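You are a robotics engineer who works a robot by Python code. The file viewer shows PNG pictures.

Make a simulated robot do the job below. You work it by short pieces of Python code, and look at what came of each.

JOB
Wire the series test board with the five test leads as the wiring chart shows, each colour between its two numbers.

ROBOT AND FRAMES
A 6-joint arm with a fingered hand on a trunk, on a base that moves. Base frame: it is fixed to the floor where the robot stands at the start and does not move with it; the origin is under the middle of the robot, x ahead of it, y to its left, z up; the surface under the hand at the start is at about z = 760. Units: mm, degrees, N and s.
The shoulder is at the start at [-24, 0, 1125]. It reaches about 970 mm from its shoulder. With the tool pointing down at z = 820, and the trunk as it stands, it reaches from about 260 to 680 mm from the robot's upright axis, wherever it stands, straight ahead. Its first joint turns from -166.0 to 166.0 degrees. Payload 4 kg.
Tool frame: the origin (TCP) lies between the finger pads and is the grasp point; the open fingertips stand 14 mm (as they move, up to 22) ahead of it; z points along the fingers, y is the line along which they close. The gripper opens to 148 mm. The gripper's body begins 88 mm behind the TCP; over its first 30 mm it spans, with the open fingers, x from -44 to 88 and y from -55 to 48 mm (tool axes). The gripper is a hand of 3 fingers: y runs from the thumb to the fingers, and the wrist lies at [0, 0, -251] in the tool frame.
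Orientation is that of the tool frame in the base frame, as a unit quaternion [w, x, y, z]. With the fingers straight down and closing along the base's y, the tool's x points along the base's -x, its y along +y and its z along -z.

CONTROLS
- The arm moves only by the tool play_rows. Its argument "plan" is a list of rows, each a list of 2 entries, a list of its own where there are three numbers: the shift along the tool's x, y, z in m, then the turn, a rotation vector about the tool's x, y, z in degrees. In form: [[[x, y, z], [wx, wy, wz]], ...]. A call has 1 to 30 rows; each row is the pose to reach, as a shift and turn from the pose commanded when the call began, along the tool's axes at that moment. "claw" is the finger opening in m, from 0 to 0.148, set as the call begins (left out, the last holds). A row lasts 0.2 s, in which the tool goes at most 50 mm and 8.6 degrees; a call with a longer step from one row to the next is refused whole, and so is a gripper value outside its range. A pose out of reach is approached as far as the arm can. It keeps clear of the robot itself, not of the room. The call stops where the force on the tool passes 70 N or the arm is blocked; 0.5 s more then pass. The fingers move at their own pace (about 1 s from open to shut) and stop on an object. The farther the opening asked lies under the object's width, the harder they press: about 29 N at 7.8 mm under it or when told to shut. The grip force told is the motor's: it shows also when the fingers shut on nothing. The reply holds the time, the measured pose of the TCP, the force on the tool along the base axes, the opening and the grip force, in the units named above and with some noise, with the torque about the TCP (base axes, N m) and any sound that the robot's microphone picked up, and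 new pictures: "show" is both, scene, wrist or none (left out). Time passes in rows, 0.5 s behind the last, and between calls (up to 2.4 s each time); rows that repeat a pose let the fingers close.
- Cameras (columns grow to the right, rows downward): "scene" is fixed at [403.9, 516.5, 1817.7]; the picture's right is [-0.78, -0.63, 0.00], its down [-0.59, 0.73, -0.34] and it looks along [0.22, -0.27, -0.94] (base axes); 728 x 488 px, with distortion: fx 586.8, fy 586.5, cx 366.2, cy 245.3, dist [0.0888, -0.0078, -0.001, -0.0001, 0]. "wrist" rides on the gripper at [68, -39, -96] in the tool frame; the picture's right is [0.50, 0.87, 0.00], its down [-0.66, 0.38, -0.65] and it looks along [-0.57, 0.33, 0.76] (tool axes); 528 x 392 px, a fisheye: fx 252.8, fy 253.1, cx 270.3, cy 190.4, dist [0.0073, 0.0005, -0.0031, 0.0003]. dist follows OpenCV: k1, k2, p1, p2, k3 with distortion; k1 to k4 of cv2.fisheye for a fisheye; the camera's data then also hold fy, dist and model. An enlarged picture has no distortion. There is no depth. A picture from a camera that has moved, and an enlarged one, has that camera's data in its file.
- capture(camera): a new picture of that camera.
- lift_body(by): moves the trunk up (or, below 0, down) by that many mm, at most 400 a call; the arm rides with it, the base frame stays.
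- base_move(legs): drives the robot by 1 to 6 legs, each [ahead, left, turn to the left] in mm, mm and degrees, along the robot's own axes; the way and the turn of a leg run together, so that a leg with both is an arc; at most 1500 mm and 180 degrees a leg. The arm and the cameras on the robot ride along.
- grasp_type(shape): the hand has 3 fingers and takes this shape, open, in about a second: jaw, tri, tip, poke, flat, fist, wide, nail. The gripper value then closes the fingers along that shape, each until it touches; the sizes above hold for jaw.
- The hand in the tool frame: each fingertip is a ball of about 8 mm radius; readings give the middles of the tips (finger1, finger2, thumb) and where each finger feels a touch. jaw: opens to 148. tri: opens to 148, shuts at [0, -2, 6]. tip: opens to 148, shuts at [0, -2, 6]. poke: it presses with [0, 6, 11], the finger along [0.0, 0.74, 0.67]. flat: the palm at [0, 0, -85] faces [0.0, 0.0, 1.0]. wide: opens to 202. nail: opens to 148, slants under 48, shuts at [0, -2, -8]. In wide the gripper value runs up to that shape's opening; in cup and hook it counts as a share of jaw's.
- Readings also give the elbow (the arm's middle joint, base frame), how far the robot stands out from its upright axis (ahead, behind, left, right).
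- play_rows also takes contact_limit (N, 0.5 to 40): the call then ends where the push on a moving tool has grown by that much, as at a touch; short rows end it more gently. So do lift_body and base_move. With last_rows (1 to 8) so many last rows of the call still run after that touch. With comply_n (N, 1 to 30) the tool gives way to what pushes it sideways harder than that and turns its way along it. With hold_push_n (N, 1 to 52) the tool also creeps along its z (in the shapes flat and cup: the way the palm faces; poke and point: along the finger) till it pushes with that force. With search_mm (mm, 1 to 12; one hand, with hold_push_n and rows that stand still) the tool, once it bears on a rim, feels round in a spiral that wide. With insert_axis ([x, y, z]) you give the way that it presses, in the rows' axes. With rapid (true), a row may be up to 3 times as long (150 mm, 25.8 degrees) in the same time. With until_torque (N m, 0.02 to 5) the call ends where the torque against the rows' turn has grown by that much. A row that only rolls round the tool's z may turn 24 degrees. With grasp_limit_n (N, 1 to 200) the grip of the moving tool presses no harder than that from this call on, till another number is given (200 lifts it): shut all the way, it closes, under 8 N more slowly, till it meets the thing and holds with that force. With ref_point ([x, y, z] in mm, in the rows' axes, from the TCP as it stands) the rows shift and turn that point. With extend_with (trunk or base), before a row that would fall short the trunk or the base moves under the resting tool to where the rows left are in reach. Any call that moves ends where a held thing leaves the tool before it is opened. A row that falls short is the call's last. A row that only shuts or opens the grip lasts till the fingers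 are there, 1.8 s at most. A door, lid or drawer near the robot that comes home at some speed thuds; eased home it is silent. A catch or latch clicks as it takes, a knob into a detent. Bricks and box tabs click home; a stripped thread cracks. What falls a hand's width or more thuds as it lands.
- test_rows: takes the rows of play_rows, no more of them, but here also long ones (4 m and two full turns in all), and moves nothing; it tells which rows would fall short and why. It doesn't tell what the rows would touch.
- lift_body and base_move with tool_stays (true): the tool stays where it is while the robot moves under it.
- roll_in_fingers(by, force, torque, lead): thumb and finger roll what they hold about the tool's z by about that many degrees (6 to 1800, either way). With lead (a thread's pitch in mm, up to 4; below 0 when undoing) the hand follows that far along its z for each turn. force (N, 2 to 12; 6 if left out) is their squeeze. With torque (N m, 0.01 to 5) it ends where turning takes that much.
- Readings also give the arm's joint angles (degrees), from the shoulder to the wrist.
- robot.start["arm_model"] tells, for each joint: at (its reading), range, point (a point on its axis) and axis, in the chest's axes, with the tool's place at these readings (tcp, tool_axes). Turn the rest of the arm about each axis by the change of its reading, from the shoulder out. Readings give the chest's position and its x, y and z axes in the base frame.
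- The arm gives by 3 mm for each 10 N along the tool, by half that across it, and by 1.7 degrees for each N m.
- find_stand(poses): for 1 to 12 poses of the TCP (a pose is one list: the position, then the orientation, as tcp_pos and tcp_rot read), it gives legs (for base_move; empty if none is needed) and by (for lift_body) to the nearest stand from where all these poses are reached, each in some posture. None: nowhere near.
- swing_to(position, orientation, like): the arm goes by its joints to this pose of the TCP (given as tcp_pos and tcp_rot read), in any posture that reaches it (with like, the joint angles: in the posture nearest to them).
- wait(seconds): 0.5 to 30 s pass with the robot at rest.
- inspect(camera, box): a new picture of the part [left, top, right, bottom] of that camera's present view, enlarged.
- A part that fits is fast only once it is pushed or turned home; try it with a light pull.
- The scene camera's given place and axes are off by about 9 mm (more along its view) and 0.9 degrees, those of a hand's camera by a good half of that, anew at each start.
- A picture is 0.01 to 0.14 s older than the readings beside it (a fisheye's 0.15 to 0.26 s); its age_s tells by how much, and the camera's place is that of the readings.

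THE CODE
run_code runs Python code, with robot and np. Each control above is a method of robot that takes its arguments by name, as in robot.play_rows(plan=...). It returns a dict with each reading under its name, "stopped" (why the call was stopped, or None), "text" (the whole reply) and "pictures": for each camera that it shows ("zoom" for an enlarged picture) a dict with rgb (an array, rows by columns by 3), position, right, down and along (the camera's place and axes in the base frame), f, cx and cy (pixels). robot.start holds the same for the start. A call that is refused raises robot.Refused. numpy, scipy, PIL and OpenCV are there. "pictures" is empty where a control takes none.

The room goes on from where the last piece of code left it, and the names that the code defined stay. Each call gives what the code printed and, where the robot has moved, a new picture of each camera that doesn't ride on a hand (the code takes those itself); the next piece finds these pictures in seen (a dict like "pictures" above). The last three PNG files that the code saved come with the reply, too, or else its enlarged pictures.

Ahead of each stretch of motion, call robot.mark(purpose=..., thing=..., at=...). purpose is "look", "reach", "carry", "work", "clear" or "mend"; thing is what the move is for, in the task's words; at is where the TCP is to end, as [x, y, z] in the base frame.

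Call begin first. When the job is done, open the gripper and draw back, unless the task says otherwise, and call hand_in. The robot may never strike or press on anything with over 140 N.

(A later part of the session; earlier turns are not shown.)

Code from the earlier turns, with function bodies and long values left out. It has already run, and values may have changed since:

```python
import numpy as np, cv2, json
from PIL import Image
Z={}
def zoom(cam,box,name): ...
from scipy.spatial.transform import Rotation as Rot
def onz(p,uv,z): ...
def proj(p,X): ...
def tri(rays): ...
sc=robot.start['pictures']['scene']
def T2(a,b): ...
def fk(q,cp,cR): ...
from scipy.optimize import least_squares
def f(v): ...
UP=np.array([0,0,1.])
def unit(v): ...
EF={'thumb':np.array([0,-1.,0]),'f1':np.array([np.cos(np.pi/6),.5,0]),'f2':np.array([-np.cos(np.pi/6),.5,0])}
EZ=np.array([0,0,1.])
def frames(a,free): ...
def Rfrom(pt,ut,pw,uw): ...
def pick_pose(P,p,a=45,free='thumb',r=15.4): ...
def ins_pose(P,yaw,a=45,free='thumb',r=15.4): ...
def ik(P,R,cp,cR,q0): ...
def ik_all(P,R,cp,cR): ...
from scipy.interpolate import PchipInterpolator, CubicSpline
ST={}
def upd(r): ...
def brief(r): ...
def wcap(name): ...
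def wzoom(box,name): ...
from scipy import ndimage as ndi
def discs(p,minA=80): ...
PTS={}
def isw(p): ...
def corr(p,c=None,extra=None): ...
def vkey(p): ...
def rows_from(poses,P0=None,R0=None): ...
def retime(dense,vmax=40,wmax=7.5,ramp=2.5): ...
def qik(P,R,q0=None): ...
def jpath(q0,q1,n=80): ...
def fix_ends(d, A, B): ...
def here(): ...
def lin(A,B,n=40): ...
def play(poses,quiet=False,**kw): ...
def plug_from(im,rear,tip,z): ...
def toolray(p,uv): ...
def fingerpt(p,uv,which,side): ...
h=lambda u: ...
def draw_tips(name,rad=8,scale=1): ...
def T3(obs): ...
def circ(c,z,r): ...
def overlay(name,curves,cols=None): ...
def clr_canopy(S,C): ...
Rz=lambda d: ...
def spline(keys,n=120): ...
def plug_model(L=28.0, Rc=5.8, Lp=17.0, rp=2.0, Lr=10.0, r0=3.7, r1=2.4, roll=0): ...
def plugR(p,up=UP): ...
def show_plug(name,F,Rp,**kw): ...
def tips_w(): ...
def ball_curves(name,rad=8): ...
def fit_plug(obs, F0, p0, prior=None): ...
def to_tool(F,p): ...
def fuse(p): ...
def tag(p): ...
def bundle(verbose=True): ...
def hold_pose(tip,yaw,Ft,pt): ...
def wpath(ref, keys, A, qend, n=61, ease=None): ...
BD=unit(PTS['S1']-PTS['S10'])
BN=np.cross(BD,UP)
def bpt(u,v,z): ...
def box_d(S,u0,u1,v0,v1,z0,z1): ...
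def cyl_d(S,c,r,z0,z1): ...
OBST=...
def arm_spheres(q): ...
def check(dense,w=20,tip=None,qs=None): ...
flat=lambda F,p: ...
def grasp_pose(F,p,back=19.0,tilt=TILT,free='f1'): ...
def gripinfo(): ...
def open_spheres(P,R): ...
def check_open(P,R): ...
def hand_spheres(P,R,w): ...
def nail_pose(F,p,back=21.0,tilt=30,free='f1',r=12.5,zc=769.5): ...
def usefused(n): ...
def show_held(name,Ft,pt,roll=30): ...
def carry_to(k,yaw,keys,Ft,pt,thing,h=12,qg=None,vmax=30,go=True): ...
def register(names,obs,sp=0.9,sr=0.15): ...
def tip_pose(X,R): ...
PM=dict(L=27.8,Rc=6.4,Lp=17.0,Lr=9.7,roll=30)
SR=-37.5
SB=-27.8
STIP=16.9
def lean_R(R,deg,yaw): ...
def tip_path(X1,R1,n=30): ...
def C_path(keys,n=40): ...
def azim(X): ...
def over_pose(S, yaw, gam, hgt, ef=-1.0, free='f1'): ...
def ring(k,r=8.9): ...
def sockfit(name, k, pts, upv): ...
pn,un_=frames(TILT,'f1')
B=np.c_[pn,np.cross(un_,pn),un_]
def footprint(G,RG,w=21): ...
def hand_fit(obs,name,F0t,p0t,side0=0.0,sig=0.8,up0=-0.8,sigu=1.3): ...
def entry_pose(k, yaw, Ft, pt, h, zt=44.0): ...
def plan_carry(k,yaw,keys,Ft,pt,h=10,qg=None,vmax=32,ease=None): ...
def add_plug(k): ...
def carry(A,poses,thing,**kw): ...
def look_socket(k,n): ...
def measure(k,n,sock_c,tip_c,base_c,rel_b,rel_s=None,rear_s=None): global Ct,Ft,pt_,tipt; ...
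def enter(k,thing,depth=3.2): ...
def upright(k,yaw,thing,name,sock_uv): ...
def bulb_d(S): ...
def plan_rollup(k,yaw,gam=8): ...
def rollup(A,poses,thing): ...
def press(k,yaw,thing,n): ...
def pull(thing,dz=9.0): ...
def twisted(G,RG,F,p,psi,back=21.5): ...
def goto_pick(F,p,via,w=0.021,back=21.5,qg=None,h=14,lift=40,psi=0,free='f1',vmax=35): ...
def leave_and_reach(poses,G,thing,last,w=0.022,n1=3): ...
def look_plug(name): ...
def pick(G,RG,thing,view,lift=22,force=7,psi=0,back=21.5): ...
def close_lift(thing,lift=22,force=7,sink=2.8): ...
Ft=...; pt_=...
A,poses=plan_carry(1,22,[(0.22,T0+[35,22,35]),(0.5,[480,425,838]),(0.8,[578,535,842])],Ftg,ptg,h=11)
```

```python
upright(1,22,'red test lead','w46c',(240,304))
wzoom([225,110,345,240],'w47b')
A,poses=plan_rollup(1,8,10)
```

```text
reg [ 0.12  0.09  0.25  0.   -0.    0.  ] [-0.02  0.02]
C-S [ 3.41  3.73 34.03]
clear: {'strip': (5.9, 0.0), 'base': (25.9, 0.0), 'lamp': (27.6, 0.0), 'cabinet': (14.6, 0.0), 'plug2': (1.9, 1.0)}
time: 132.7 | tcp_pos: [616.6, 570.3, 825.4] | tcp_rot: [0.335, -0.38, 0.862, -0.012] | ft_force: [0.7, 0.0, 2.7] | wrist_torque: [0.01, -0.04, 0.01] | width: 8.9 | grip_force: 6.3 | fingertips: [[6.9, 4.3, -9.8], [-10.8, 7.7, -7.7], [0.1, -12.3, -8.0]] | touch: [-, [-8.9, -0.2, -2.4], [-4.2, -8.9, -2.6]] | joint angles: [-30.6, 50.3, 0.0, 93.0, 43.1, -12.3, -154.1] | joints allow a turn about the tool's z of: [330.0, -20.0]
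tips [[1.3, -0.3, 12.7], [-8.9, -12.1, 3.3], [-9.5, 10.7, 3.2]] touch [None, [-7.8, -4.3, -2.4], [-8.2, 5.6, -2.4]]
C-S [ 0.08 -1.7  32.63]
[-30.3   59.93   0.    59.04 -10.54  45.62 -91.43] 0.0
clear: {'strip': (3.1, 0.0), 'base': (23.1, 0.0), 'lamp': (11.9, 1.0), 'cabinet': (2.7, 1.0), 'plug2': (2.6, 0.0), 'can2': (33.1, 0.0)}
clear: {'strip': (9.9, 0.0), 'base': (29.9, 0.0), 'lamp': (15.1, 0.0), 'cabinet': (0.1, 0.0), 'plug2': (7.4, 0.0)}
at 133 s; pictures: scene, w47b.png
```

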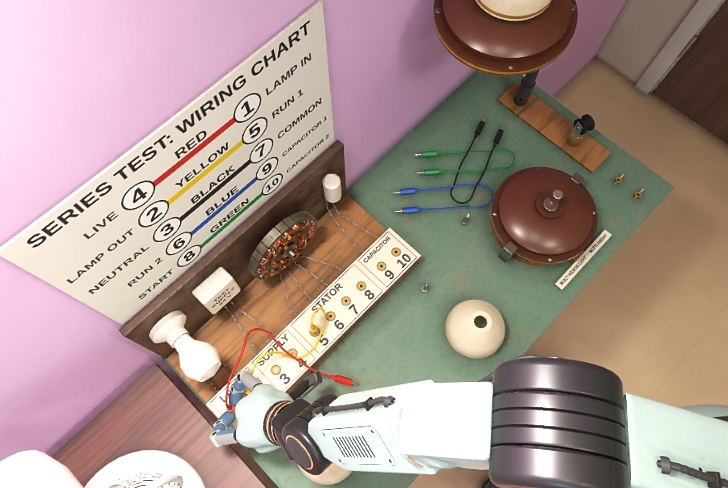

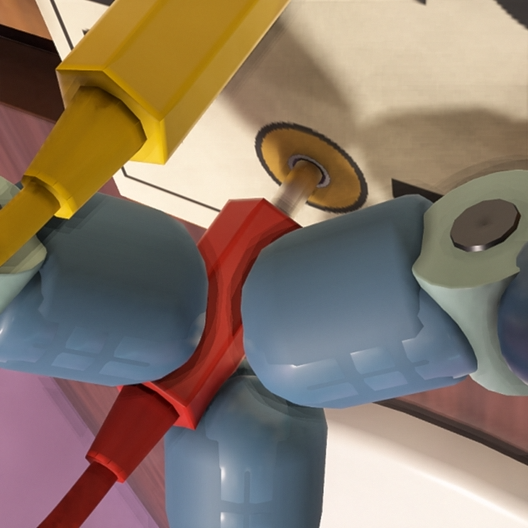

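```python
for o in [[(sc,h((313,729))),(Z['w1b'],(190,288))],[(sc,h((313,729))),(Z['w3c'],(360,320))],[(sc,h((313,729))),(Z['w3c'],(360,320)),(Z['w1b'],(190,288))]]:
    X,e=T3(o); print(X,e,((X-PTS['S10'])@BD).round(0),((X-PTS['S10'])@BN).round(0))
wcap('w47f');
```

```text
[780.25 599.22 780.39] [0.3 0.3] 428.0 158.0
[780.62 599.76 778.21] [0.3 0.3] 429.0 158.0
[780.79 599.87 778.86] [0.4 0.8 1. ] 429.0 158.0
at 133 s; pictures: w47f.png
```

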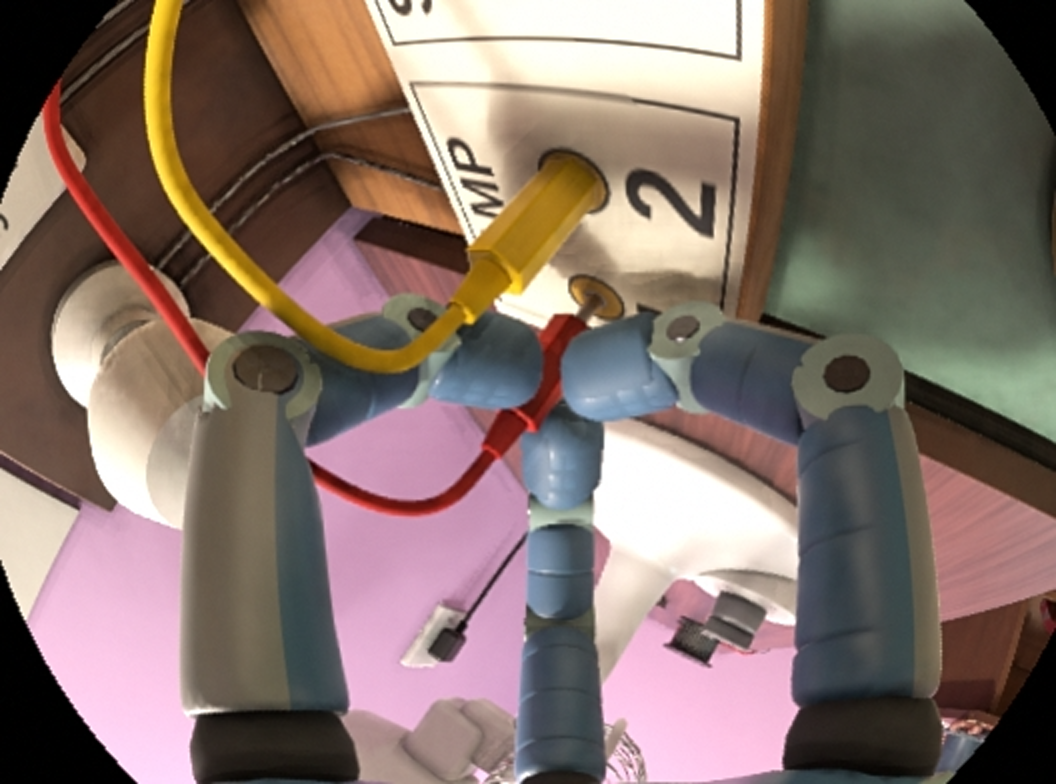

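```python
OBST['cabinet']=lambda S:box_d(S,428,900,-400,400,700,781)
register(['w47b'],[('w47b','S1',(309,170))]); usefused('w47br')
A,poses=plan_rollup(1,14,10)
rollup(A,poses,'red test lead'); wzoom([225,110,345,240],'w48');
```

```text
reg [ 0.19 -0.13  0.   -0.   -0.   -0.  ] [-0.05 -0.03]
[-29.93  59.64   0.    59.63  -9.12  44.83 -98.65] 0.0
clear: {'strip': (3.0, 0.0), 'base': (23.0, 0.0), 'lamp': (6.8, 1.0), 'plug2': (2.3, 0.0), 'can2': (32.3, 0.0)}
clear: {'strip': (9.9, 0.0), 'base': (29.9, 0.0), 'lamp': (10.5, 0.0), 'plug2': (10.4, 0.0)}
rolled [ 1.13  0.27 -0.73] None [0.0, 0.7, -0.8]
at 135 s; pictures: scene, w48.png
```

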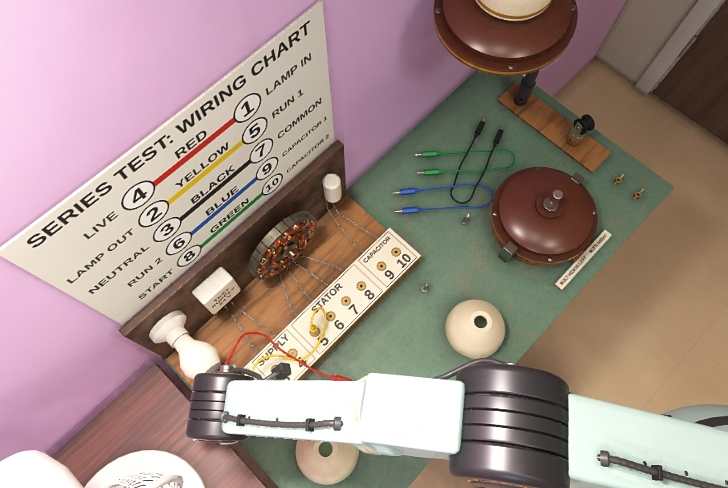

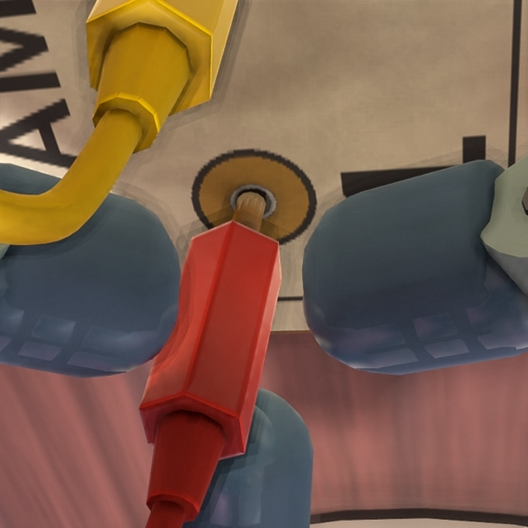

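```python
r=press(1,14,'red test lead',49)
if 'snap' in r['text']: pull('red test lead',10.5)
wcap('w49f');
```

```text
grip 18.6 [-3.2, -0.6, 0.5] [[8.3, 4.2, -8.5], [-13.2, 6.2, -9.4], [-0.6, -12.8, -8.8]]
time: 138.5 | tcp_pos: [617.8, 572.2, 808.3] | tcp_rot: [0.087, -0.372, 0.924, -0.012] | ft_force: [-4.1, -2.7, 15.1] | wrist_torque: [0.02, 0.07, -0.04] | width: 8.1 | grip_force: 26.1 | fingertips: [[7.7, 5.5, -8.1], [-11.2, 7.3, -9.2], [0.4, -11.7, -9.3]] | touch: [[2.9, 2.9, -2.8], [-6.9, 3.2, -6.3], [-1.0, -7.2, -7.0]] | joint angles: [-29.8, 61.0, 0.0, 59.5, -9.4, 43.6, -98.3] | joints allow a turn about the tool's z of: [270.0, -70.0] | heard: snap
went [ -2.1   0.1 -13.3] above panel 8.43315720688679
pull [-0.5, -1.1, 0.3] moved [-1.2 -1.2  1.8] 26.4 []
at 140 s; pictures: scene, w49.png, w49f.png
```

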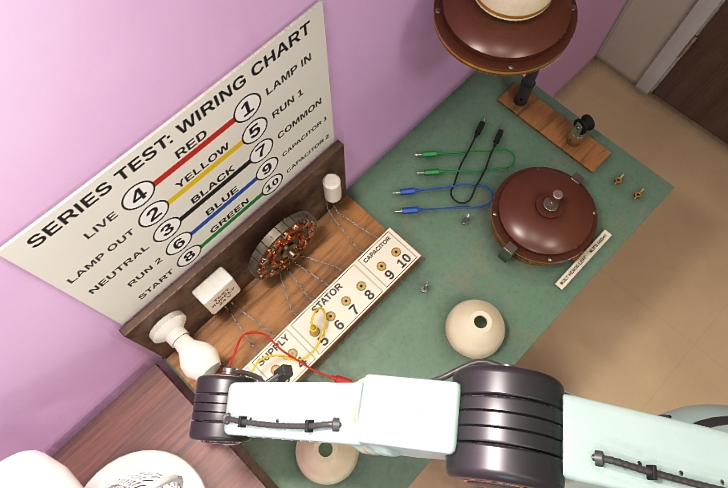

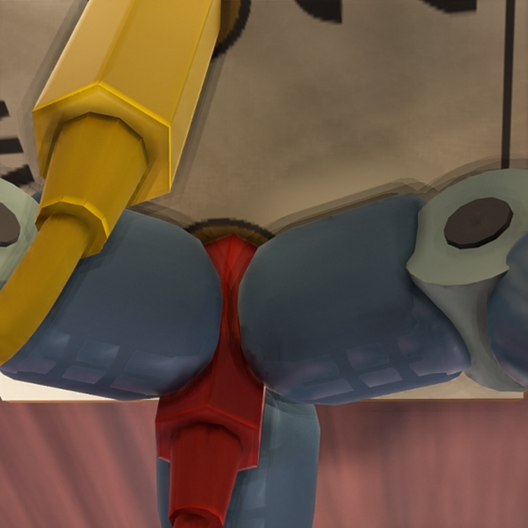

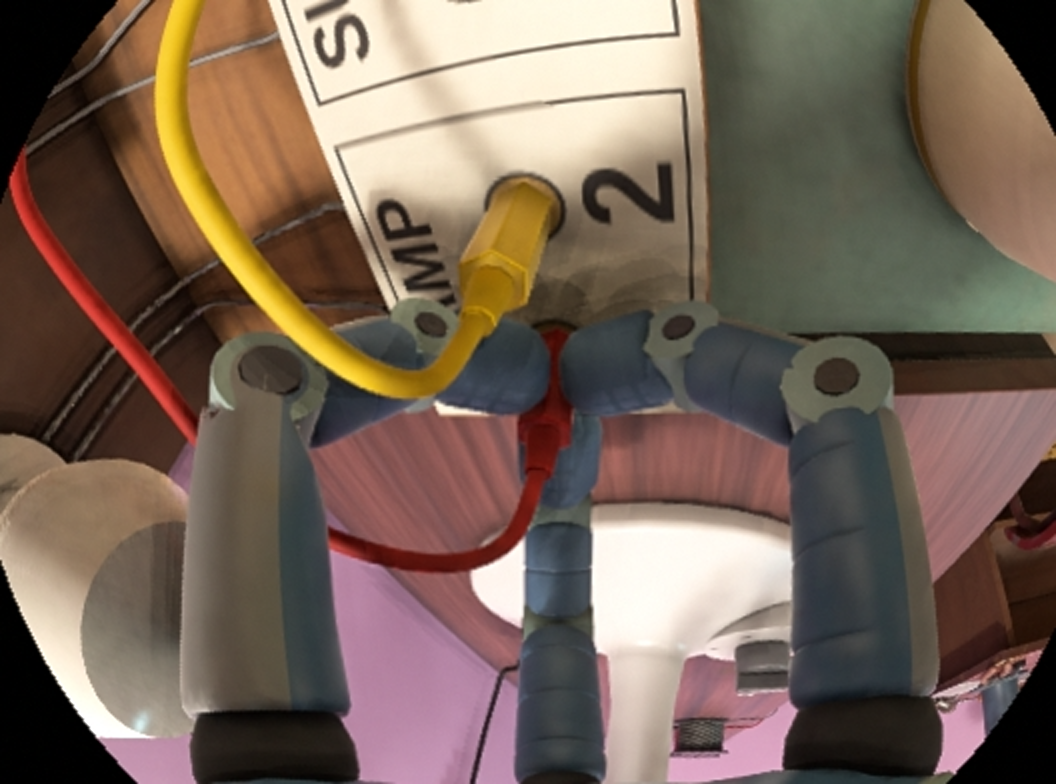

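```python
P0,R0=here()
robot.mark(purpose='work',thing='red test lead',at=(P0+[0,0,2]).round().tolist())
r=play([(P0+[0,0,z],R0) for z in (0.8,1.6,2.4,3.2,4.0,4.0,4.0)],contact_limit=2.5); print(ST['P']-P0)
wzoom([225,110,345,240],'w50'); zoom('scene',[220,310,380,420],'s50f');
```

```text
time: 141.1 | tcp_pos: [617.8, 571.3, 811.2] | tcp_rot: [0.085, -0.372, 0.924, -0.012] | ft_force: [-1.4, -1.0, 0.7] | wrist_torque: [0.02, 0.15, 0.0] | width: 5.2 | grip_force: 26.3 | fingertips: [[7.5, 4.6, -7.2], [-9.5, 7.0, -8.2], [0.3, -11.2, -7.9]] | touch: [[3.4, 4.0, -1.1], [-6.6, 3.9, -6.8], [-0.2, -5.5, -8.4]] | joint angles: [-29.8, 60.5, 0.0, 60.0, -9.4, 43.7, -98.3] | joints allow a turn about the tool's z of: [270.0, -70.0] | stopped in row 4: the force on the tool changed by as much as was asked; the commanded pose now lies on the row's line, as far along as the tool got
[1.2 0.3 1.1]
at 141 s; pictures: scene, w50.png, s50f.png
```

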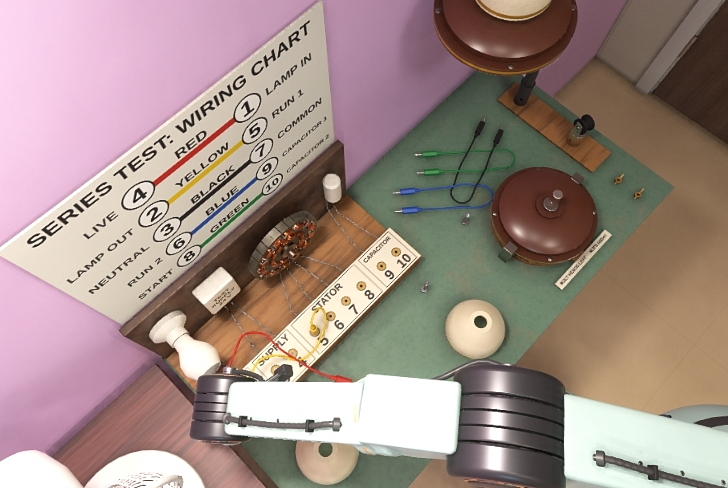

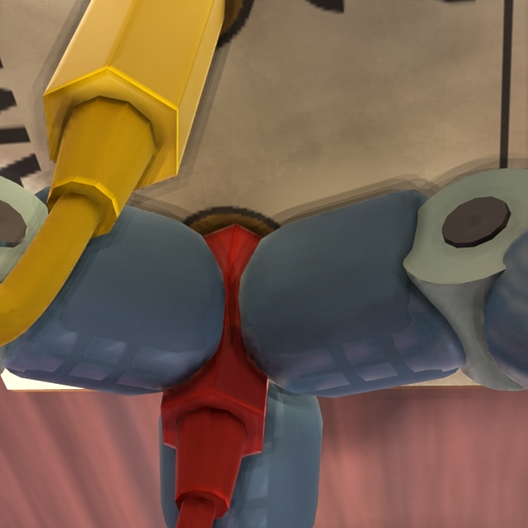

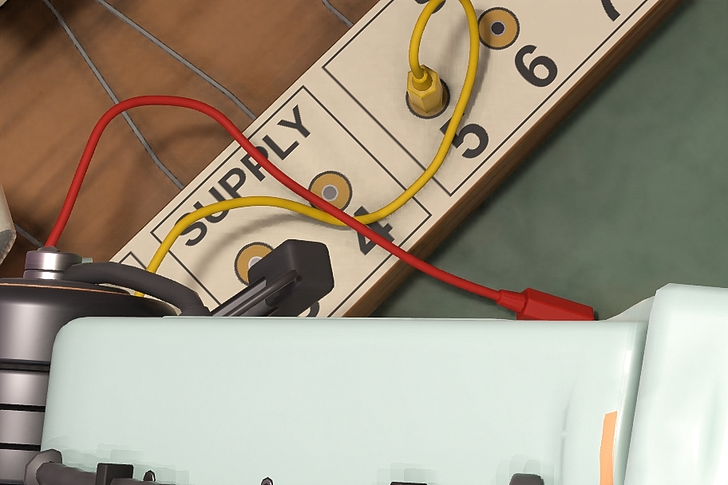

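```python
add_plug(1)
c=corr(Z['s45f']); tip=onz(c,(626,331),762.0)
for z in (765,770,775,780,785,790):
    X=onz(c,(501,293),z); print(z,X,np.linalg.norm(X-tip).round(1),((X-PTS['S10'])@BD).round(0),((X-PTS['S10'])@BN).round(0))
print(tip)
zoom('scene',[300,360,360,400],'s50g'); wzoom([300,0,528,150],'w50g');
```

```text
765 [535.08 430.62 765.  ] 51.1 235.0 -69.0
770 [534.41 431.   770.  ] 51.2 235.0 -70.0
775 [533.75 431.37 775.  ] 51.7 236.0 -70.0
780 [533.09 431.75 780.  ] 52.8 236.0 -71.0
785 [532.43 432.12 785.  ] 54.3 236.0 -72.0
790 [531.76 432.5  790.  ] 56.2 237.0 -72.0
[487.86 411.38 762.  ]
at 141 s; pictures: s50g.png, w50g.png
```

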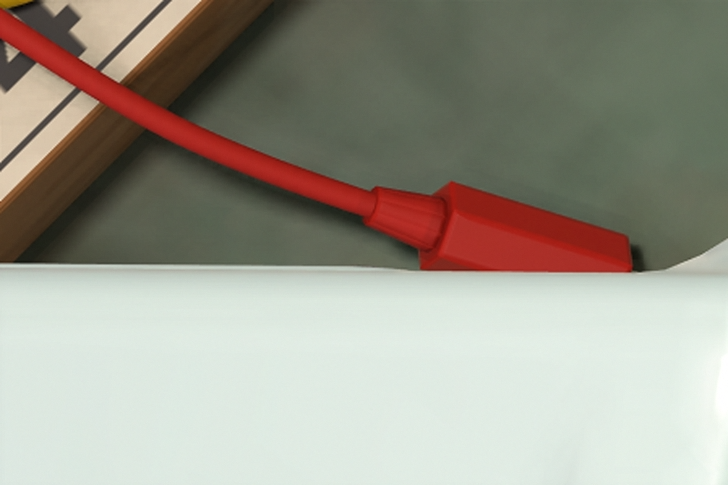

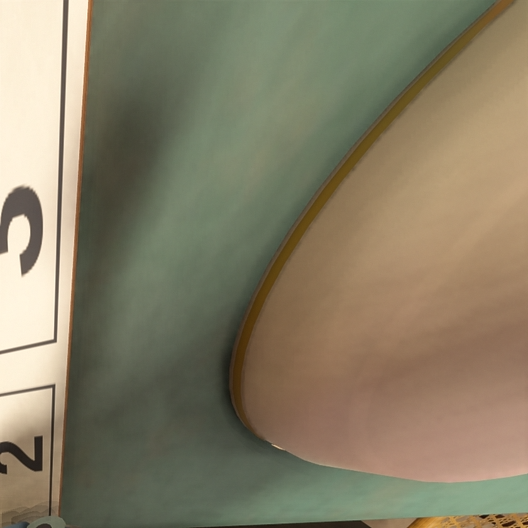

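```python
OBST['strip']=lambda S:box_d(S,-28,413,-39.5,42,700,800)
OBST['base']=lambda S:box_d(S,-28,413,-39.5,180,700,778)
def nail_pose3(F,p,back=21.5,tilt=34,roll=0,deep=3.5,free='f1',r=12.5):
    pt,ut=frames(tilt,free); up=unit(UP-(UP@p)*p); up=Rot.from_rotvec(np.radians(roll)*p).apply(up); R=Rfrom(pt,ut,p,up)
    return F-p*back+up*deep-R@(-r/2*EF[free]-8*EZ),R
X=onz(c,(501,293),785); p=unit(tip-X); F=tip-p*17; print(F,p)
for tilt in (34,38):
    for roll in (0,8,14):
        G,RG=nail_pose3(F,p,tilt=tilt,roll=roll); print(tilt,roll,RG[:,2],end=' '); check([(G,RG)]*2,24)
```

```text
[501.82 417.88 769.2 ] [-0.82 -0.38 -0.42]
34 0 [-0.14 -0.07 -0.99] clear: {'table': (11.3, 0.0), 'strip': (-8.1, 0.0), 'base': (4.8, 0.0), 'plug5': (17.1, 0.0), 'can2': (15.4, 0.0)}
34 8 [-0.1  -0.17 -0.98] clear: {'table': (9.1, 0.0), 'strip': (-3.1, 0.0), 'base': (9.3, 0.0), 'plug5': (21.0, 0.0), 'can2': (12.8, 0.0)}
34 14 [-0.07 -0.25 -0.97] clear: {'table': (7.4, 0.0), 'strip': (1.3, 0.0), 'base': (12.6, 0.0), 'plug5': (24.1, 0.0), 'can2': (11.2, 0.0)}
38 0 [-0.2  -0.09 -0.97] clear: {'table': (11.1, 0.0), 'strip': (-9.9, 0.0), 'base': (3.7, 0.0), 'plug5': (15.3, 0.0), 'can2': (15.2, 0.0)}
38 8 [-0.16 -0.2  -0.97] clear: {'table': (8.8, 0.0), 'strip': (-4.9, 0.0), 'base': (8.5, 0.0), 'plug5': (19.0, 0.0), 'can2': (13.0, 0.0)}
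38 14 [-0.13 -0.27 -0.95] clear: {'table': (6.8, 0.0), 'strip': (-0.4, 0.0), 'base': (11.8, 0.0), 'plug5': (22.1, 0.0), 'can2': (12.0, 0.0)}
at 141 s; pictures: none, as the robot has not moved
```

```python
def goto_pose(A,via,qg,lift=40,w=22,vmax=35,pre=22):
    q1,e=qik(*A,qg); print('goal joints',q1,round(e,3))
    P0,R0=here(); ref=-8*EZ; X0=P0+R0@ref
    ease=PchipInterpolator([0,0.15,0.3,0.85,1],[0,0.005,0.12,0.97,1]) if lift else None
    keys=([(0.15,X0+[-5,0,lift])] if lift else [])+via+[(0.85,A[0]+A[1]@ref+[0,0,pre])]
    d=wpath(ref,keys,A,q1,n=81,ease=ease); check(d[6:],w,qs=ST['qs'][6:])
    poses=retime(d,vmax=vmax,wmax=7.5); print(len(poses),robot.test_rows(plan=rows_from(poses[:30]))['text'].split('\n')[0]); return poses
G,RG=nail_pose3(F,p,tilt=34,roll=20); A=(G+[0,0,40],RG)
poses=goto_pose(A,[(0.45,[555,510,880])],[-20,50,0,85,-20,45,-130],lift=44,pre=14)
```

```text
goal joints [-27.74  50.68   0.    83.53 -24.54  53.26 -89.85] 0.0
clear: {'strip': (30.6, 1.0), 'lamp': (6.3, 0.0), 'plug2': (11.2, 0.0), 'plug1': (4.7, 0.0), 'can2': (29.7, 1.0)}
10 every row is in reach
at 141 s; pictures: scene
```

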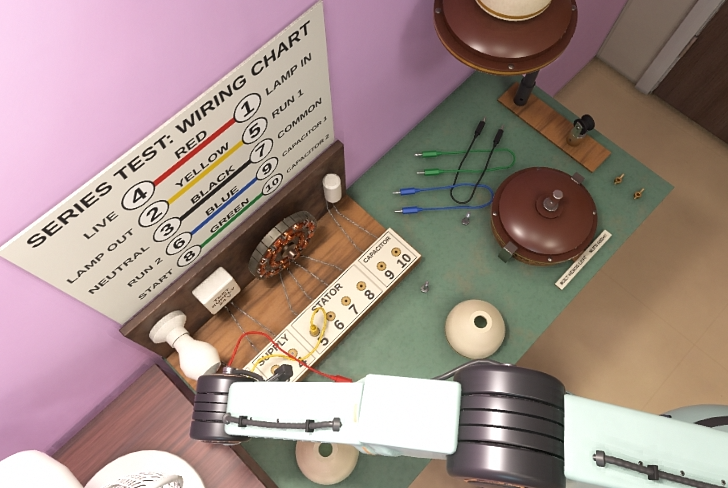

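```python
poses=goto_pose(A,[(0.33,[592,568,888]),(0.6,[538,490,876])],[-20,50,0,85,-20,45,-130],lift=44,pre=14)
r=leave_and_reach(poses,G,'red test lead','red test lead',w=0.024)
wcap('w51f'); wzoom([190,110,340,260],'w51'); zoom('scene',[220,310,380,420],'s51f');
```

```text
goal joints [-27.74  50.68   0.    83.53 -24.54  53.26 -89.85] 0.0
clear: {'strip': (29.7, 0.0), 'lamp': (6.6, 0.0), 'plug2': (10.4, 0.0), 'plug1': (3.7, 0.0), 'can2': (29.7, 1.0)}
11 every row is in reach
time: 144.5 | tcp_pos: [513.0, 421.9, 814.0] | tcp_rot: [-0.083, -0.376, 0.911, -0.149] | ft_force: [0.3, -0.3, 0.2] | wrist_torque: [-0.01, 0.04, 0.05] | width: 24.6 | grip_force: 0.0 | fingertips: [[18.3, 10.0, -9.6], [-18.1, 9.8, -8.4], [-0.6, -20.0, -8.2]] | joint angles: [-27.7, 50.8, 0.0, 83.4, -24.7, 53.2, -89.7] | joints allow a turn about the tool's z of: [260.0, -80.0]
at 144 s; pictures: scene, w51f.png, w51.png, s51f.png
```

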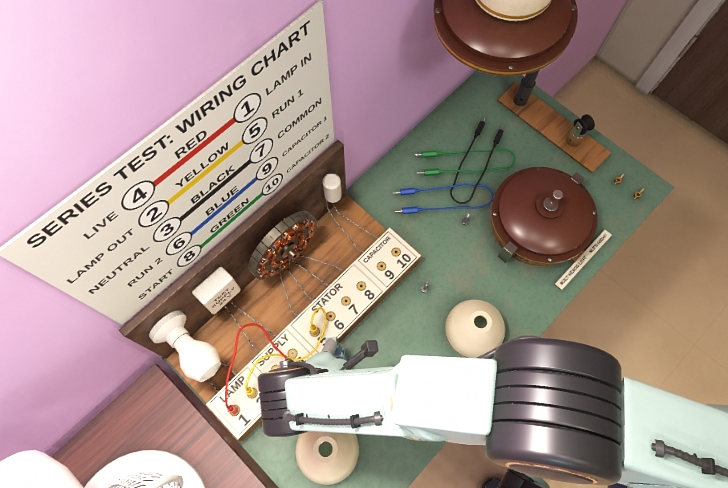

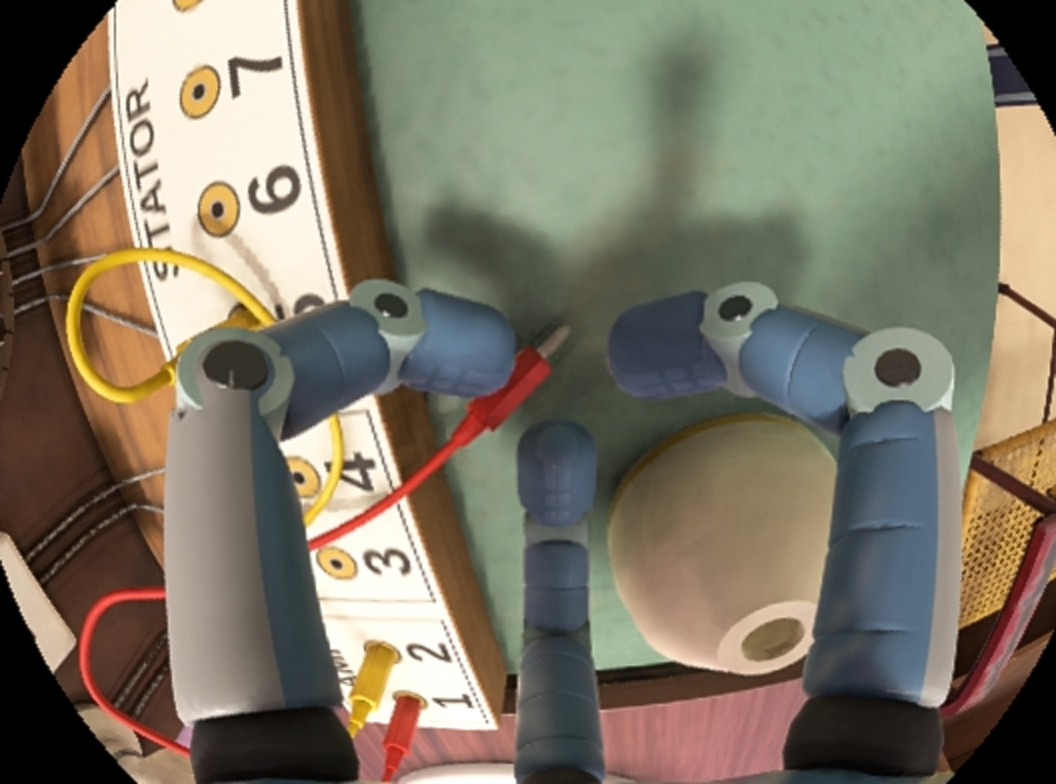

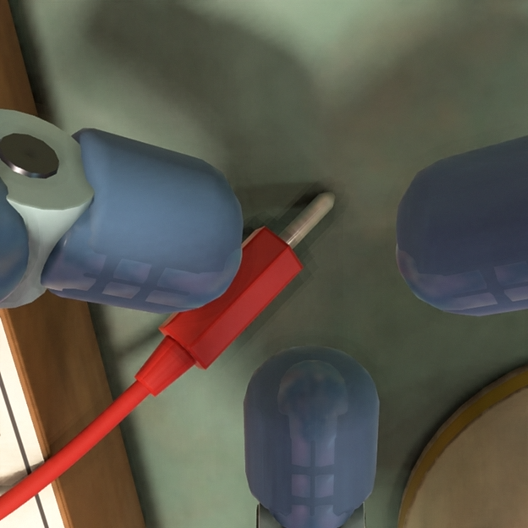

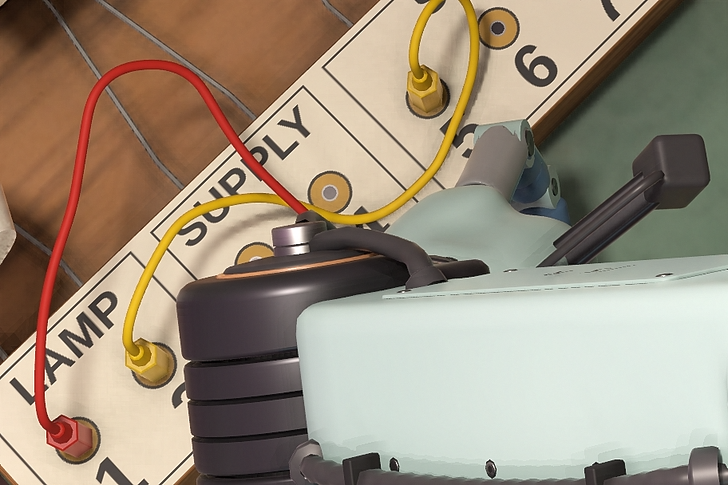

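```python
wzoom([70,25,140,125],'w51s'); ds=discs(Z['w51s']); print(ds)
obs=[]
for d_ in ds:
    X=onz(corr(Z['w51s']),d_[:2],799.9); k=min(range(1,11),key=lambda k:np.linalg.norm(PTS['S%d'%k]-X)); obs.append(('w51s','S%d'%k,d_[:2]))
if obs: register(['w51'],obs)
else: Z['w51r']=Z['w51']
F,p=fit_plug([('w51r',STIP,(332,196)),('w51r',SR,(146,386)),('w51r',None,(290,238))],F,p,lambda F_,p_:[((F_+p_*17)[2]-761.3)/0.5])
print(F,p,np.degrees(np.arcsin(p[2])),((F-p*21.5-PTS['S10'])@BN))
Image.fromarray(overlay('w51r',[F+c_@plugR(p).T for c_ in plug_model(**PM)],[(255,0,255)])).save('fit.png')
zoom('scene',[268,342,308,368],'s51g')
for tilt in (34,):
    for roll in (14,20,28):
        G,RG=nail_pose3(F,p,tilt=tilt,roll=roll); print(tilt,roll,RG[:,2],end=' '); check([(G,RG)]*2,24)
```

```text
[(np.float64(259.81011788943573), np.float64(179.73263133798787), np.float64(127.56757702739556)), (np.float64(365.92400065800297), np.float64(441.41536436913964), np.float64(101.9925564461031))]
reg [ 0.21  0.72  0.69 -0.03 -0.03  0.02] [ 0.08 -0.57 -0.11  0.94]
res [-0.1 -0.2 -0.  -0.1 -0.1  2. ] sd [0.36 0.42 0.88] [0.95 3.06]
[521.79 431.81 772.66] [-0.68 -0.29 -0.67] -41.88496824135657 -68.24690034168589
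34 14 [ 0.19 -0.14 -0.97] clear: {'table': (16.0, 0.0), 'strip': (-2.6, 0.0), 'base': (14.2, 0.0), 'plug5': (20.9, 0.0), 'can2': (24.0, 0.0)}
34 20 [ 0.21 -0.22 -0.95] clear: {'table': (15.6, 0.0), 'strip': (1.0, 0.0), 'base': (16.9, 0.0), 'plug5': (25.3, 0.0), 'can2': (24.6, 0.0)}
34 28 [ 0.22 -0.33 -0.92] clear: {'table': (14.4, 0.0), 'strip': (5.9, 0.0), 'base': (14.8, 0.0), 'plug5': (31.5, 0.0), 'can2': (26.2, 0.0)}
at 144 s; pictures: w51s.png, fit.png, s51g.png
```

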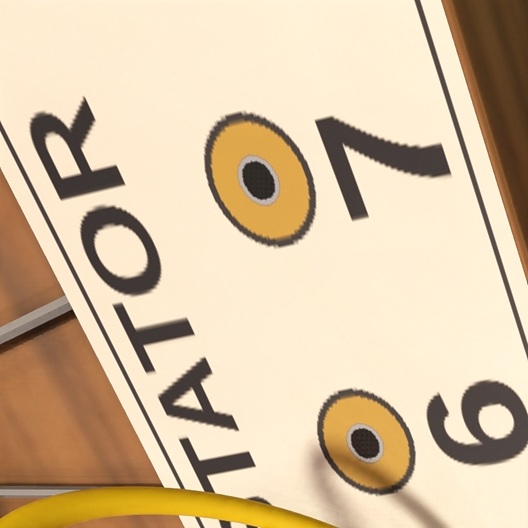

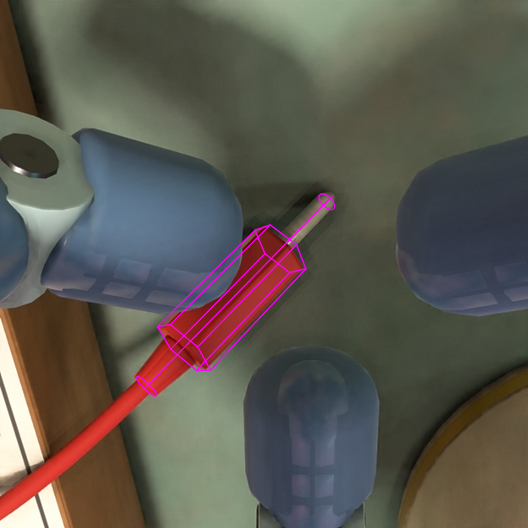

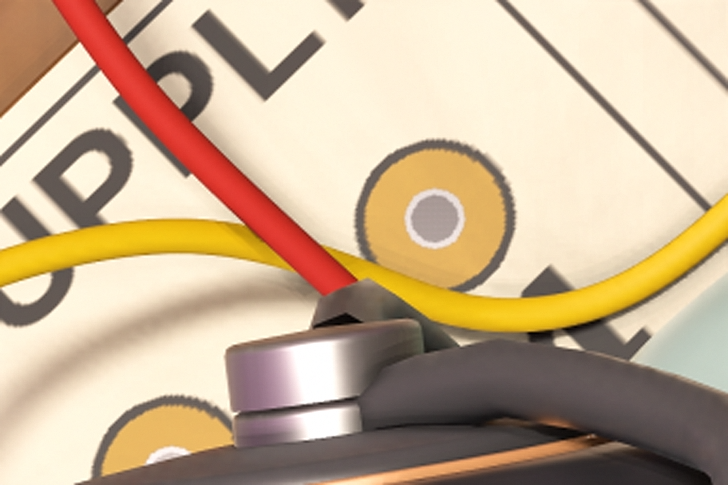

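```python
wzoom([222,158,294,230],'w51z')
if obs: register(['w51z'],obs)
def colmask(im,col):
    a=im.astype(float)+4; R,G_,B_=a[...,0],a[...,1],a[...,2]
    if col=='red': return (R>1.7*G_)&(R>1.7*B_)
    if col=='yellow': return (R>2.2*B_)&(G_>1.7*B_)
    if col=='green': return (G_>1.5*R)&(G_>1.35*B_)
    if col=='blue': return (B_>2.2*R)&(B_>1.55*G_)
    if col=='black': return a.max(2)<45
def fingermask(im):
    a=im.astype(float)+4; return (a[...,2]>1.08*a[...,1])&(a[...,2]>1.1*a[...,0])
def outline_fit(name,col,F0,p0,extra,roll0=(0,15,30,45),up=UP,show=True):
    im=Z[name]['rgb']; c=corr(Z[name]); m=ndi.binary_opening(colmask(im,col),iterations=1); m=ndi.binary_fill_holes(m)
    fm=ndi.binary_dilation(ndi.binary_opening(fingermask(im)&~ndi.binary_dilation(m,iterations=2),iterations=2),iterations=7)
    ys,xs=np.nonzero(m&~ndi.binary_erosion(m)&~fm); E=np.c_[xs,ys].astype(float); E=E[(E>2).all(1)&(E<im.shape[0]-3).all(1)]
    R0=plugR(p0,up); a=np.linspace(0,2*np.pi,12,endpoint=False)
    def un(x): return F0+x[:3],unit(R0@np.array([1,x[3],x[4]]))
    def hulls(x):
        F_,p_=un(x); Rp=plugR(p_,up); an=np.radians(np.arange(6)*60+x[5])
        body=np.vstack([np.c_[np.full(6,s),PM['Rc']*np.cos(an),PM['Rc']*np.sin(an)] for s in (0,SB)])
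        rel=np.vstack([np.c_[np.full(12,s),r_*np.cos(a),r_*np.sin(a)] for s,r_ in ((SB,4.0),(SR,2.55))])
        out=[]
        for V in (body,rel):
            uv=proj(c,F_+V@Rp.T); out.append(uv[cv2.convexHull(uv.astype(np.float32),returnPoints=False).ravel()])
        return out
    def sd(H,E):
        e=np.roll(H,-1,0)-H; n=np.c_[e[:,1],-e[:,0]]; n/=np.linalg.norm(n,axis=1)[:,None]+1e-9; n*=np.sign(((H-H.mean(0))*n).sum(1))[:,None]
        return (E@n.T-(H*n).sum(1)).max(1)
    def dist(x,E): Hs=hulls(x); return np.minimum(sd(Hs[0],E),sd(Hs[1],E))+0.5
    best=None
    for r0 in roll0:
        x=np.r_[np.zeros(5),r0]
        for thr in (22,8,4):
            Es=E[np.abs(dist(x,E))<thr][::3]
            s=least_squares(lambda x:np.r_[dist(x,Es)/2.5,np.ravel(extra(*un(x)))],x,loss='soft_l1',x_scale=[1,1,1,.03,.03,5]); x=s.x
        cost=np.minimum(np.abs(dist(x,E)),4).mean()
        if best is None or cost<best[0]: best=(cost,x,np.sqrt(np.diag(np.linalg.pinv(s.jac.T@s.jac))))
    cost,x,sdv=best; print('outline cost',round(cost,2),'roll',round(x[5]%60),'sd',sdv[:3],np.degrees(sdv[3:5]))
    o=im.copy()
    for H in hulls(x): cv2.polylines(o,[np.round(H*16).astype(np.int32)],True,(0,255,255),1,cv2.LINE_AA,4)
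    ST['fitim']=o
    if show: Image.fromarray(o).save('fit.png')
    return un(x)+(x[5]%60,)
ex=lambda F_,p_:np.r_[((F_+p_*17)[2]-761.3)/0.5,(proj(corr(Z['w51r']),F_+p_*STIP)[0]-(332,196))/1.5]
F,p,roll=outline_fit('w51zr','red',F,p,ex); print(F,p,np.degrees(np.arcsin(p[2])),(F+p*17)[2])
```

```text
reg [ 0.21  0.72  0.69 -0.03 -0.03  0.02] [ 0.08 -0.57 -0.11  0.94]
outline cost 1.33 roll 22 sd [0.15 0.18 0.39] [0.39 1.44]
[522.24 432.77 769.91] [-0.76 -0.36 -0.55] -33.16816368884946 760.6064443027367
at 144 s; pictures: w51z.png, fit.png
```

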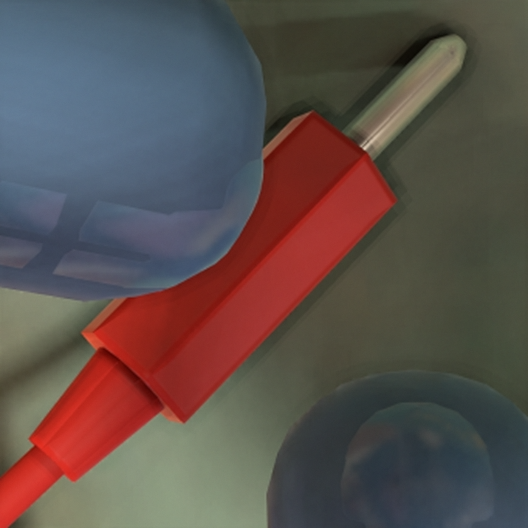

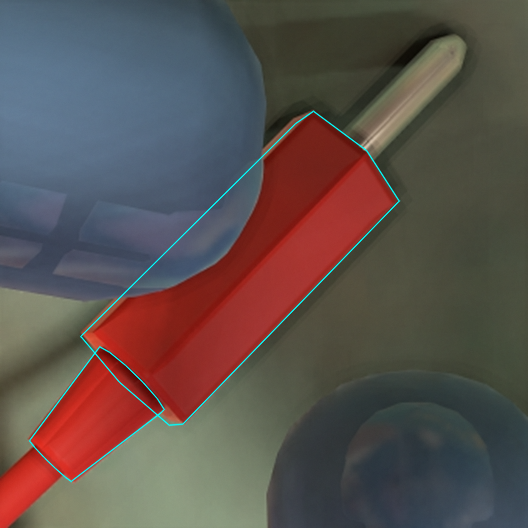

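```python
for tilt in (24,30,36):
    for roll in (15,22,30):
        G,RG=nail_pose3(F,p,tilt=tilt,roll=roll,back=22.5,deep=3); print(tilt,roll,RG[:,2],end=' '); check([(G,RG)]*2,21)
```

```text
24 15 [ 0.23 -0.15 -0.96] clear: {'table': (10.8, 0.0), 'strip': (-6.5, 0.0), 'base': (9.1, 0.0), 'plug5': (18.8, 0.0), 'can2': (19.7, 0.0)}
24 22 [ 0.26 -0.26 -0.93] clear: {'table': (10.4, 0.0), 'strip': (-3.2, 0.0), 'base': (12.0, 0.0), 'plug5': (24.1, 0.0), 'can2': (18.9, 0.0)}
24 30 [ 0.28 -0.37 -0.88] clear: {'table': (8.6, 0.0), 'strip': (1.4, 0.0), 'base': (14.3, 0.0), 'plug5': (30.5, 0.0), 'can2': (19.6, 0.0)}
30 15 [ 0.13 -0.19 -0.97] clear: {'table': (11.8, 0.0), 'strip': (-7.3, 0.0), 'base': (8.2, 0.0), 'plug5': (15.6, 0.0), 'can2': (21.3, 0.0)}
30 22 [ 0.16 -0.28 -0.95] clear: {'table': (10.1, 0.0), 'strip': (-4.5, 0.0), 'base': (11.3, 0.0), 'plug5': (20.7, 0.0), 'can2': (21.4, 0.0)}
30 30 [ 0.18 -0.39 -0.9 ] clear: {'table': (7.4, 0.0), 'strip': (-0.1, 0.0), 'base': (13.3, 0.0), 'plug5': (26.9, 0.0), 'can2': (23.0, 0.0)}
36 15 [ 0.03 -0.22 -0.98] clear: {'table': (11.4, 0.0), 'strip': (-9.2, 0.0), 'base': (7.3, 0.0), 'plug5': (12.7, 0.0), 'can2': (22.9, 0.0)}
36 22 [ 0.06 -0.31 -0.95] clear: {'table': (9.7, 0.0), 'strip': (-5.4, 0.0), 'base': (10.5, 0.0), 'plug5': (17.5, 0.0), 'can2': (24.0, 0.0)}
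36 30 [ 0.07 -0.41 -0.91] clear: {'table': (6.1, 0.0), 'strip': (-1.4, 0.0), 'base': (11.6, 0.0), 'plug5': (23.4, 0.0), 'can2': (26.4, 0.0)}
at 144 s; pictures: none, as the robot has not moved
```

```python
G,RG=nail_pose3(F,Rz(-5)@p,tilt=34,roll=34,back=0,deep=3.3); G=G+(-p*22)
upv=RG@un_; print(upv); check([(G,RG)]*2,22)
usefused('w51r')
d=spline([here(),(G+upv*22,RG),(G+upv*11,RG)]); check(d,23)
poses=retime(d,vmax=12,wmax=6); print(len(poses),robot.test_rows(plan=rows_from(poses))['text'].split('\n')[0])
robot.mark(purpose='reach',thing='red test lead',at=G.round().tolist())
r=play(poses)
wzoom([215,120,345,250],'w52')
Image.fromarray(overlay('w52',[F+c_@plugR(p).T for c_ in plug_model(**PM)],[(255,0,255)])).save('fit.png'); print(Z['w52']['P']-G-upv*11)
```

```text
[-0.62  0.37  0.69]
clear: {'table': (4.6, 0.0), 'strip': (2.9, 0.0), 'base': (6.1, 0.0), 'plug5': (29.3, 0.0), 'can2': (18.7, 0.0)}
clear: {'table': (12.0, 1.0), 'strip': (10.0, 1.0), 'base': (15.1, 1.0), 'can2': (18.4, 0.69)}
7 every row is in reach
time: 146.2 | tcp_pos: [524.0, 442.1, 784.1] | tcp_rot: [-0.03, -0.261, 0.934, -0.241] | ft_force: [-0.5, 0.2, -0.8] | wrist_torque: [-0.04, -0.02, -0.04] | width: 24.6 | grip_force: 0.0 | fingertips: [[18.3, 10.0, -9.6], [-18.1, 9.8, -8.4], [-0.6, -20.0, -8.2]] | joint angles: [-32.5, 57.9, 0.0, 77.6, -36.2, 56.4, -63.3] | joints allow a turn about the tool's z of: [230.0, -110.0]
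[-1.24  0.04 -0.18]
at 146 s; pictures: scene, w52.png, fit.png
```

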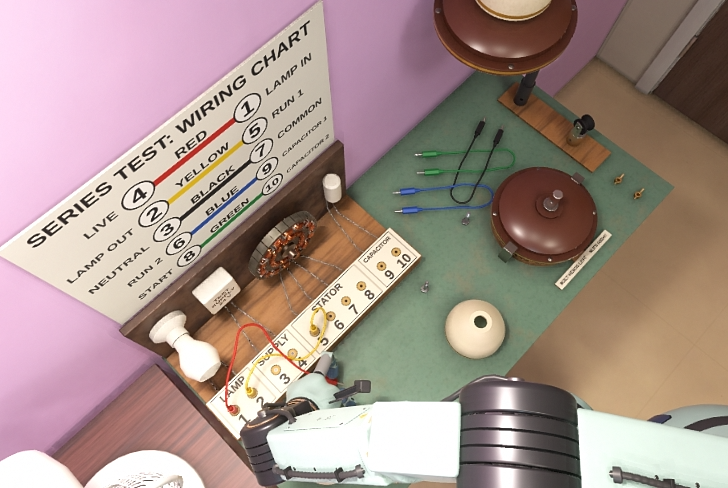

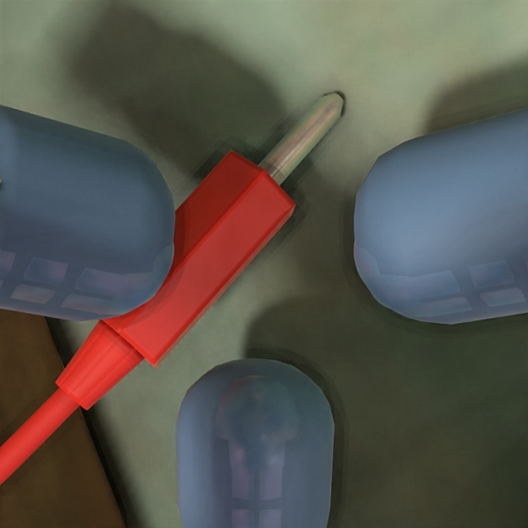

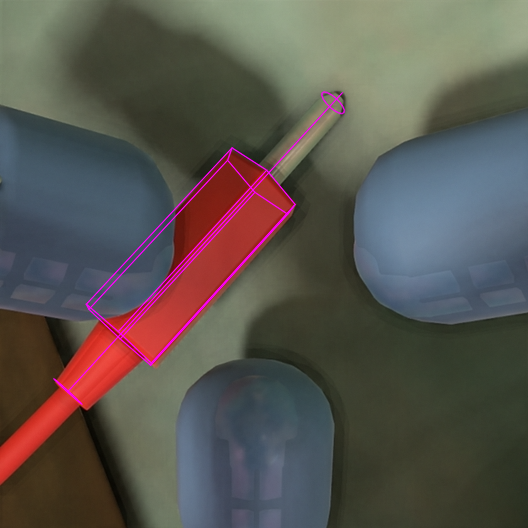

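```python
usefused('w52')
r=play([(G+upv*s,RG) for s in (8,5.5,3.5,2,1,0)],contact_limit=3,claw=0.021); gripinfo(); print(ST['P']-G)
if not r['stopped'] or np.linalg.norm(ST['P']-G)<2.5:
    r=play([here()]*2,claw=0.012,quiet=True); print(r['width'],r['grip_force'],r['ft_force']); gripinfo()
    r=play([here()]*2,claw=0.0,grasp_limit_n=7,quiet=True); print(r['width'],r['grip_force'],r['ft_force']); gripinfo()
    P0,R0=here(); dv=np.array([-6,1,22])
    robot.mark(purpose='carry',thing='red test lead',at=(P0+dv).round().tolist())
    r=play([(P0+dv*t,R0) for t in (.14,.4,.73,1)]); gripinfo()
wzoom([225,110,345,240],'w53');
```

```text
time: 147.7 | tcp_pos: [530.6, 437.7, 776.5] | tcp_rot: [-0.025, -0.261, 0.935, -0.238] | ft_force: [-0.4, 0.2, -0.1] | wrist_torque: [-0.01, 0.0, 0.02] | width: 20.4 | grip_force: 0.1 | fingertips: [[15.6, 9.5, -8.0], [-15.5, 8.7, -8.5], [0.1, -17.6, -7.4]] | joint angles: [-31.8, 58.9, 0.0, 76.6, -36.6, 55.7, -63.5] | joints allow a turn about the tool's z of: [230.0, -110.0]
tips [[10.7, -0.4, 16.8], [-12.3, -15.3, 2.0], [-11.4, 15.3, 1.3]] touch []
[-0.6  -0.21 -0.27]
11.4 3.6 [-0.2, 0.5, -0.5]
tips [[-2.4, 0.2, 15.5], [-9.4, -11.5, 5.0], [-10.8, 11.8, 3.6]] touch [[-3.7, -2.8, 5.8], [-6.4, -4.7, -1.2], [-8.6, 5.8, -1.9]]
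10.2 6.9 [0.0, -0.9, -0.4]
tips [[0.1, -0.1, 14.2], [-9.8, -11.7, 3.4], [-9.9, 11.5, 3.1]] touch [[-0.9, 1.5, 5.6], [-7.5, -6.0, -1.8], [-9.1, 6.0, -1.4]]
time: 150.9 | tcp_pos: [524.0, 437.4, 798.8] | tcp_rot: [-0.025, -0.261, 0.935, -0.238] | ft_force: [1.1, 0.3, 0.2] | wrist_torque: [-0.01, 0.03, 0.03] | width: 10.0 | grip_force: 6.8 | fingertips: [[6.9, 4.3, -11.2], [-11.2, 7.0, -8.3], [0.2, -13.2, -8.1]] | touch: [[3.0, -1.7, -3.9], [-10.3, 0.5, -2.0], [-3.4, -8.7, -3.4]] | joint angles: [-32.3, 55.6, 0.0, 79.4, -36.3, 56.2, -63.5] | joints allow a turn about the tool's z of: [230.0, -110.0]
tips [[0.5, -0.3, 13.8], [-9.8, -11.7, 3.4], [-9.9, 11.5, 3.1]] touch [[-0.7, 3.0, 4.2], [-8.3, -5.6, -3.2], [-7.9, 5.8, -1.3]]
at 151 s; pictures: scene, w53.png
```

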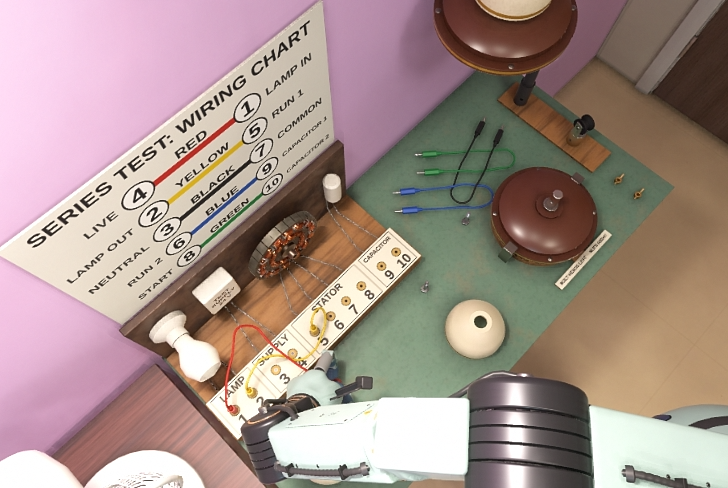

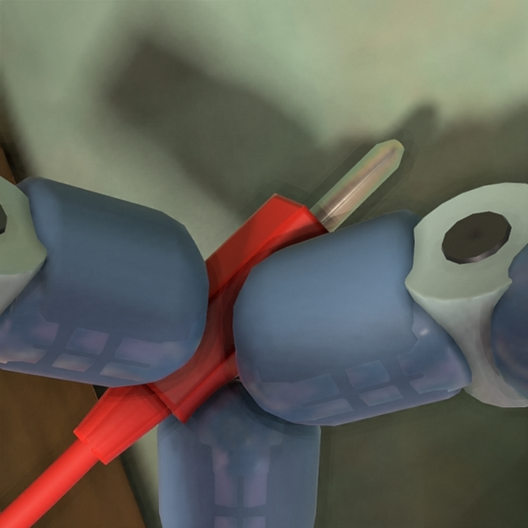

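```python
Ft,pt_=hand_fit([('w53',STIP,(399,143)),('w53',SR,(89,446)),('w53',None,(321,218))],'w53',B@np.array([13,0,0]),pn,up0=-0.8)
T0=ST['P']+ST['R']@(Ft+pt_*17); print(T0,azim(PTS['S4']))
A,poses=plan_carry(4,14,[(0.3,T0+[22,6,28]),(0.72,[578,442,826])],Ft,pt_,h=11)
```

```text
res [-0.2 -0.1  0.  -0.  -0.3 -0.  -0.2 -0.1] sd [0.32 0.19 0.72] [0.42 2.27]
face [14.18  1.   -1.  ] dir [1.   0.03 0.01] angle to z 56.8
[500.07 426.85 781.75] 19.548358268822778
goal joints [ -21.17   43.65    0.    109.02   16.59  -24.63 -130.09] 0.0
clear: {'table': (21.2, 0.0), 'strip': (8.9, 1.0), 'base': (25.5, 0.0), 'plug5': (20.0, 0.53), 'can2': (30.6, 0.0)}
12 every row is in reach
at 151 s; pictures: scene
```

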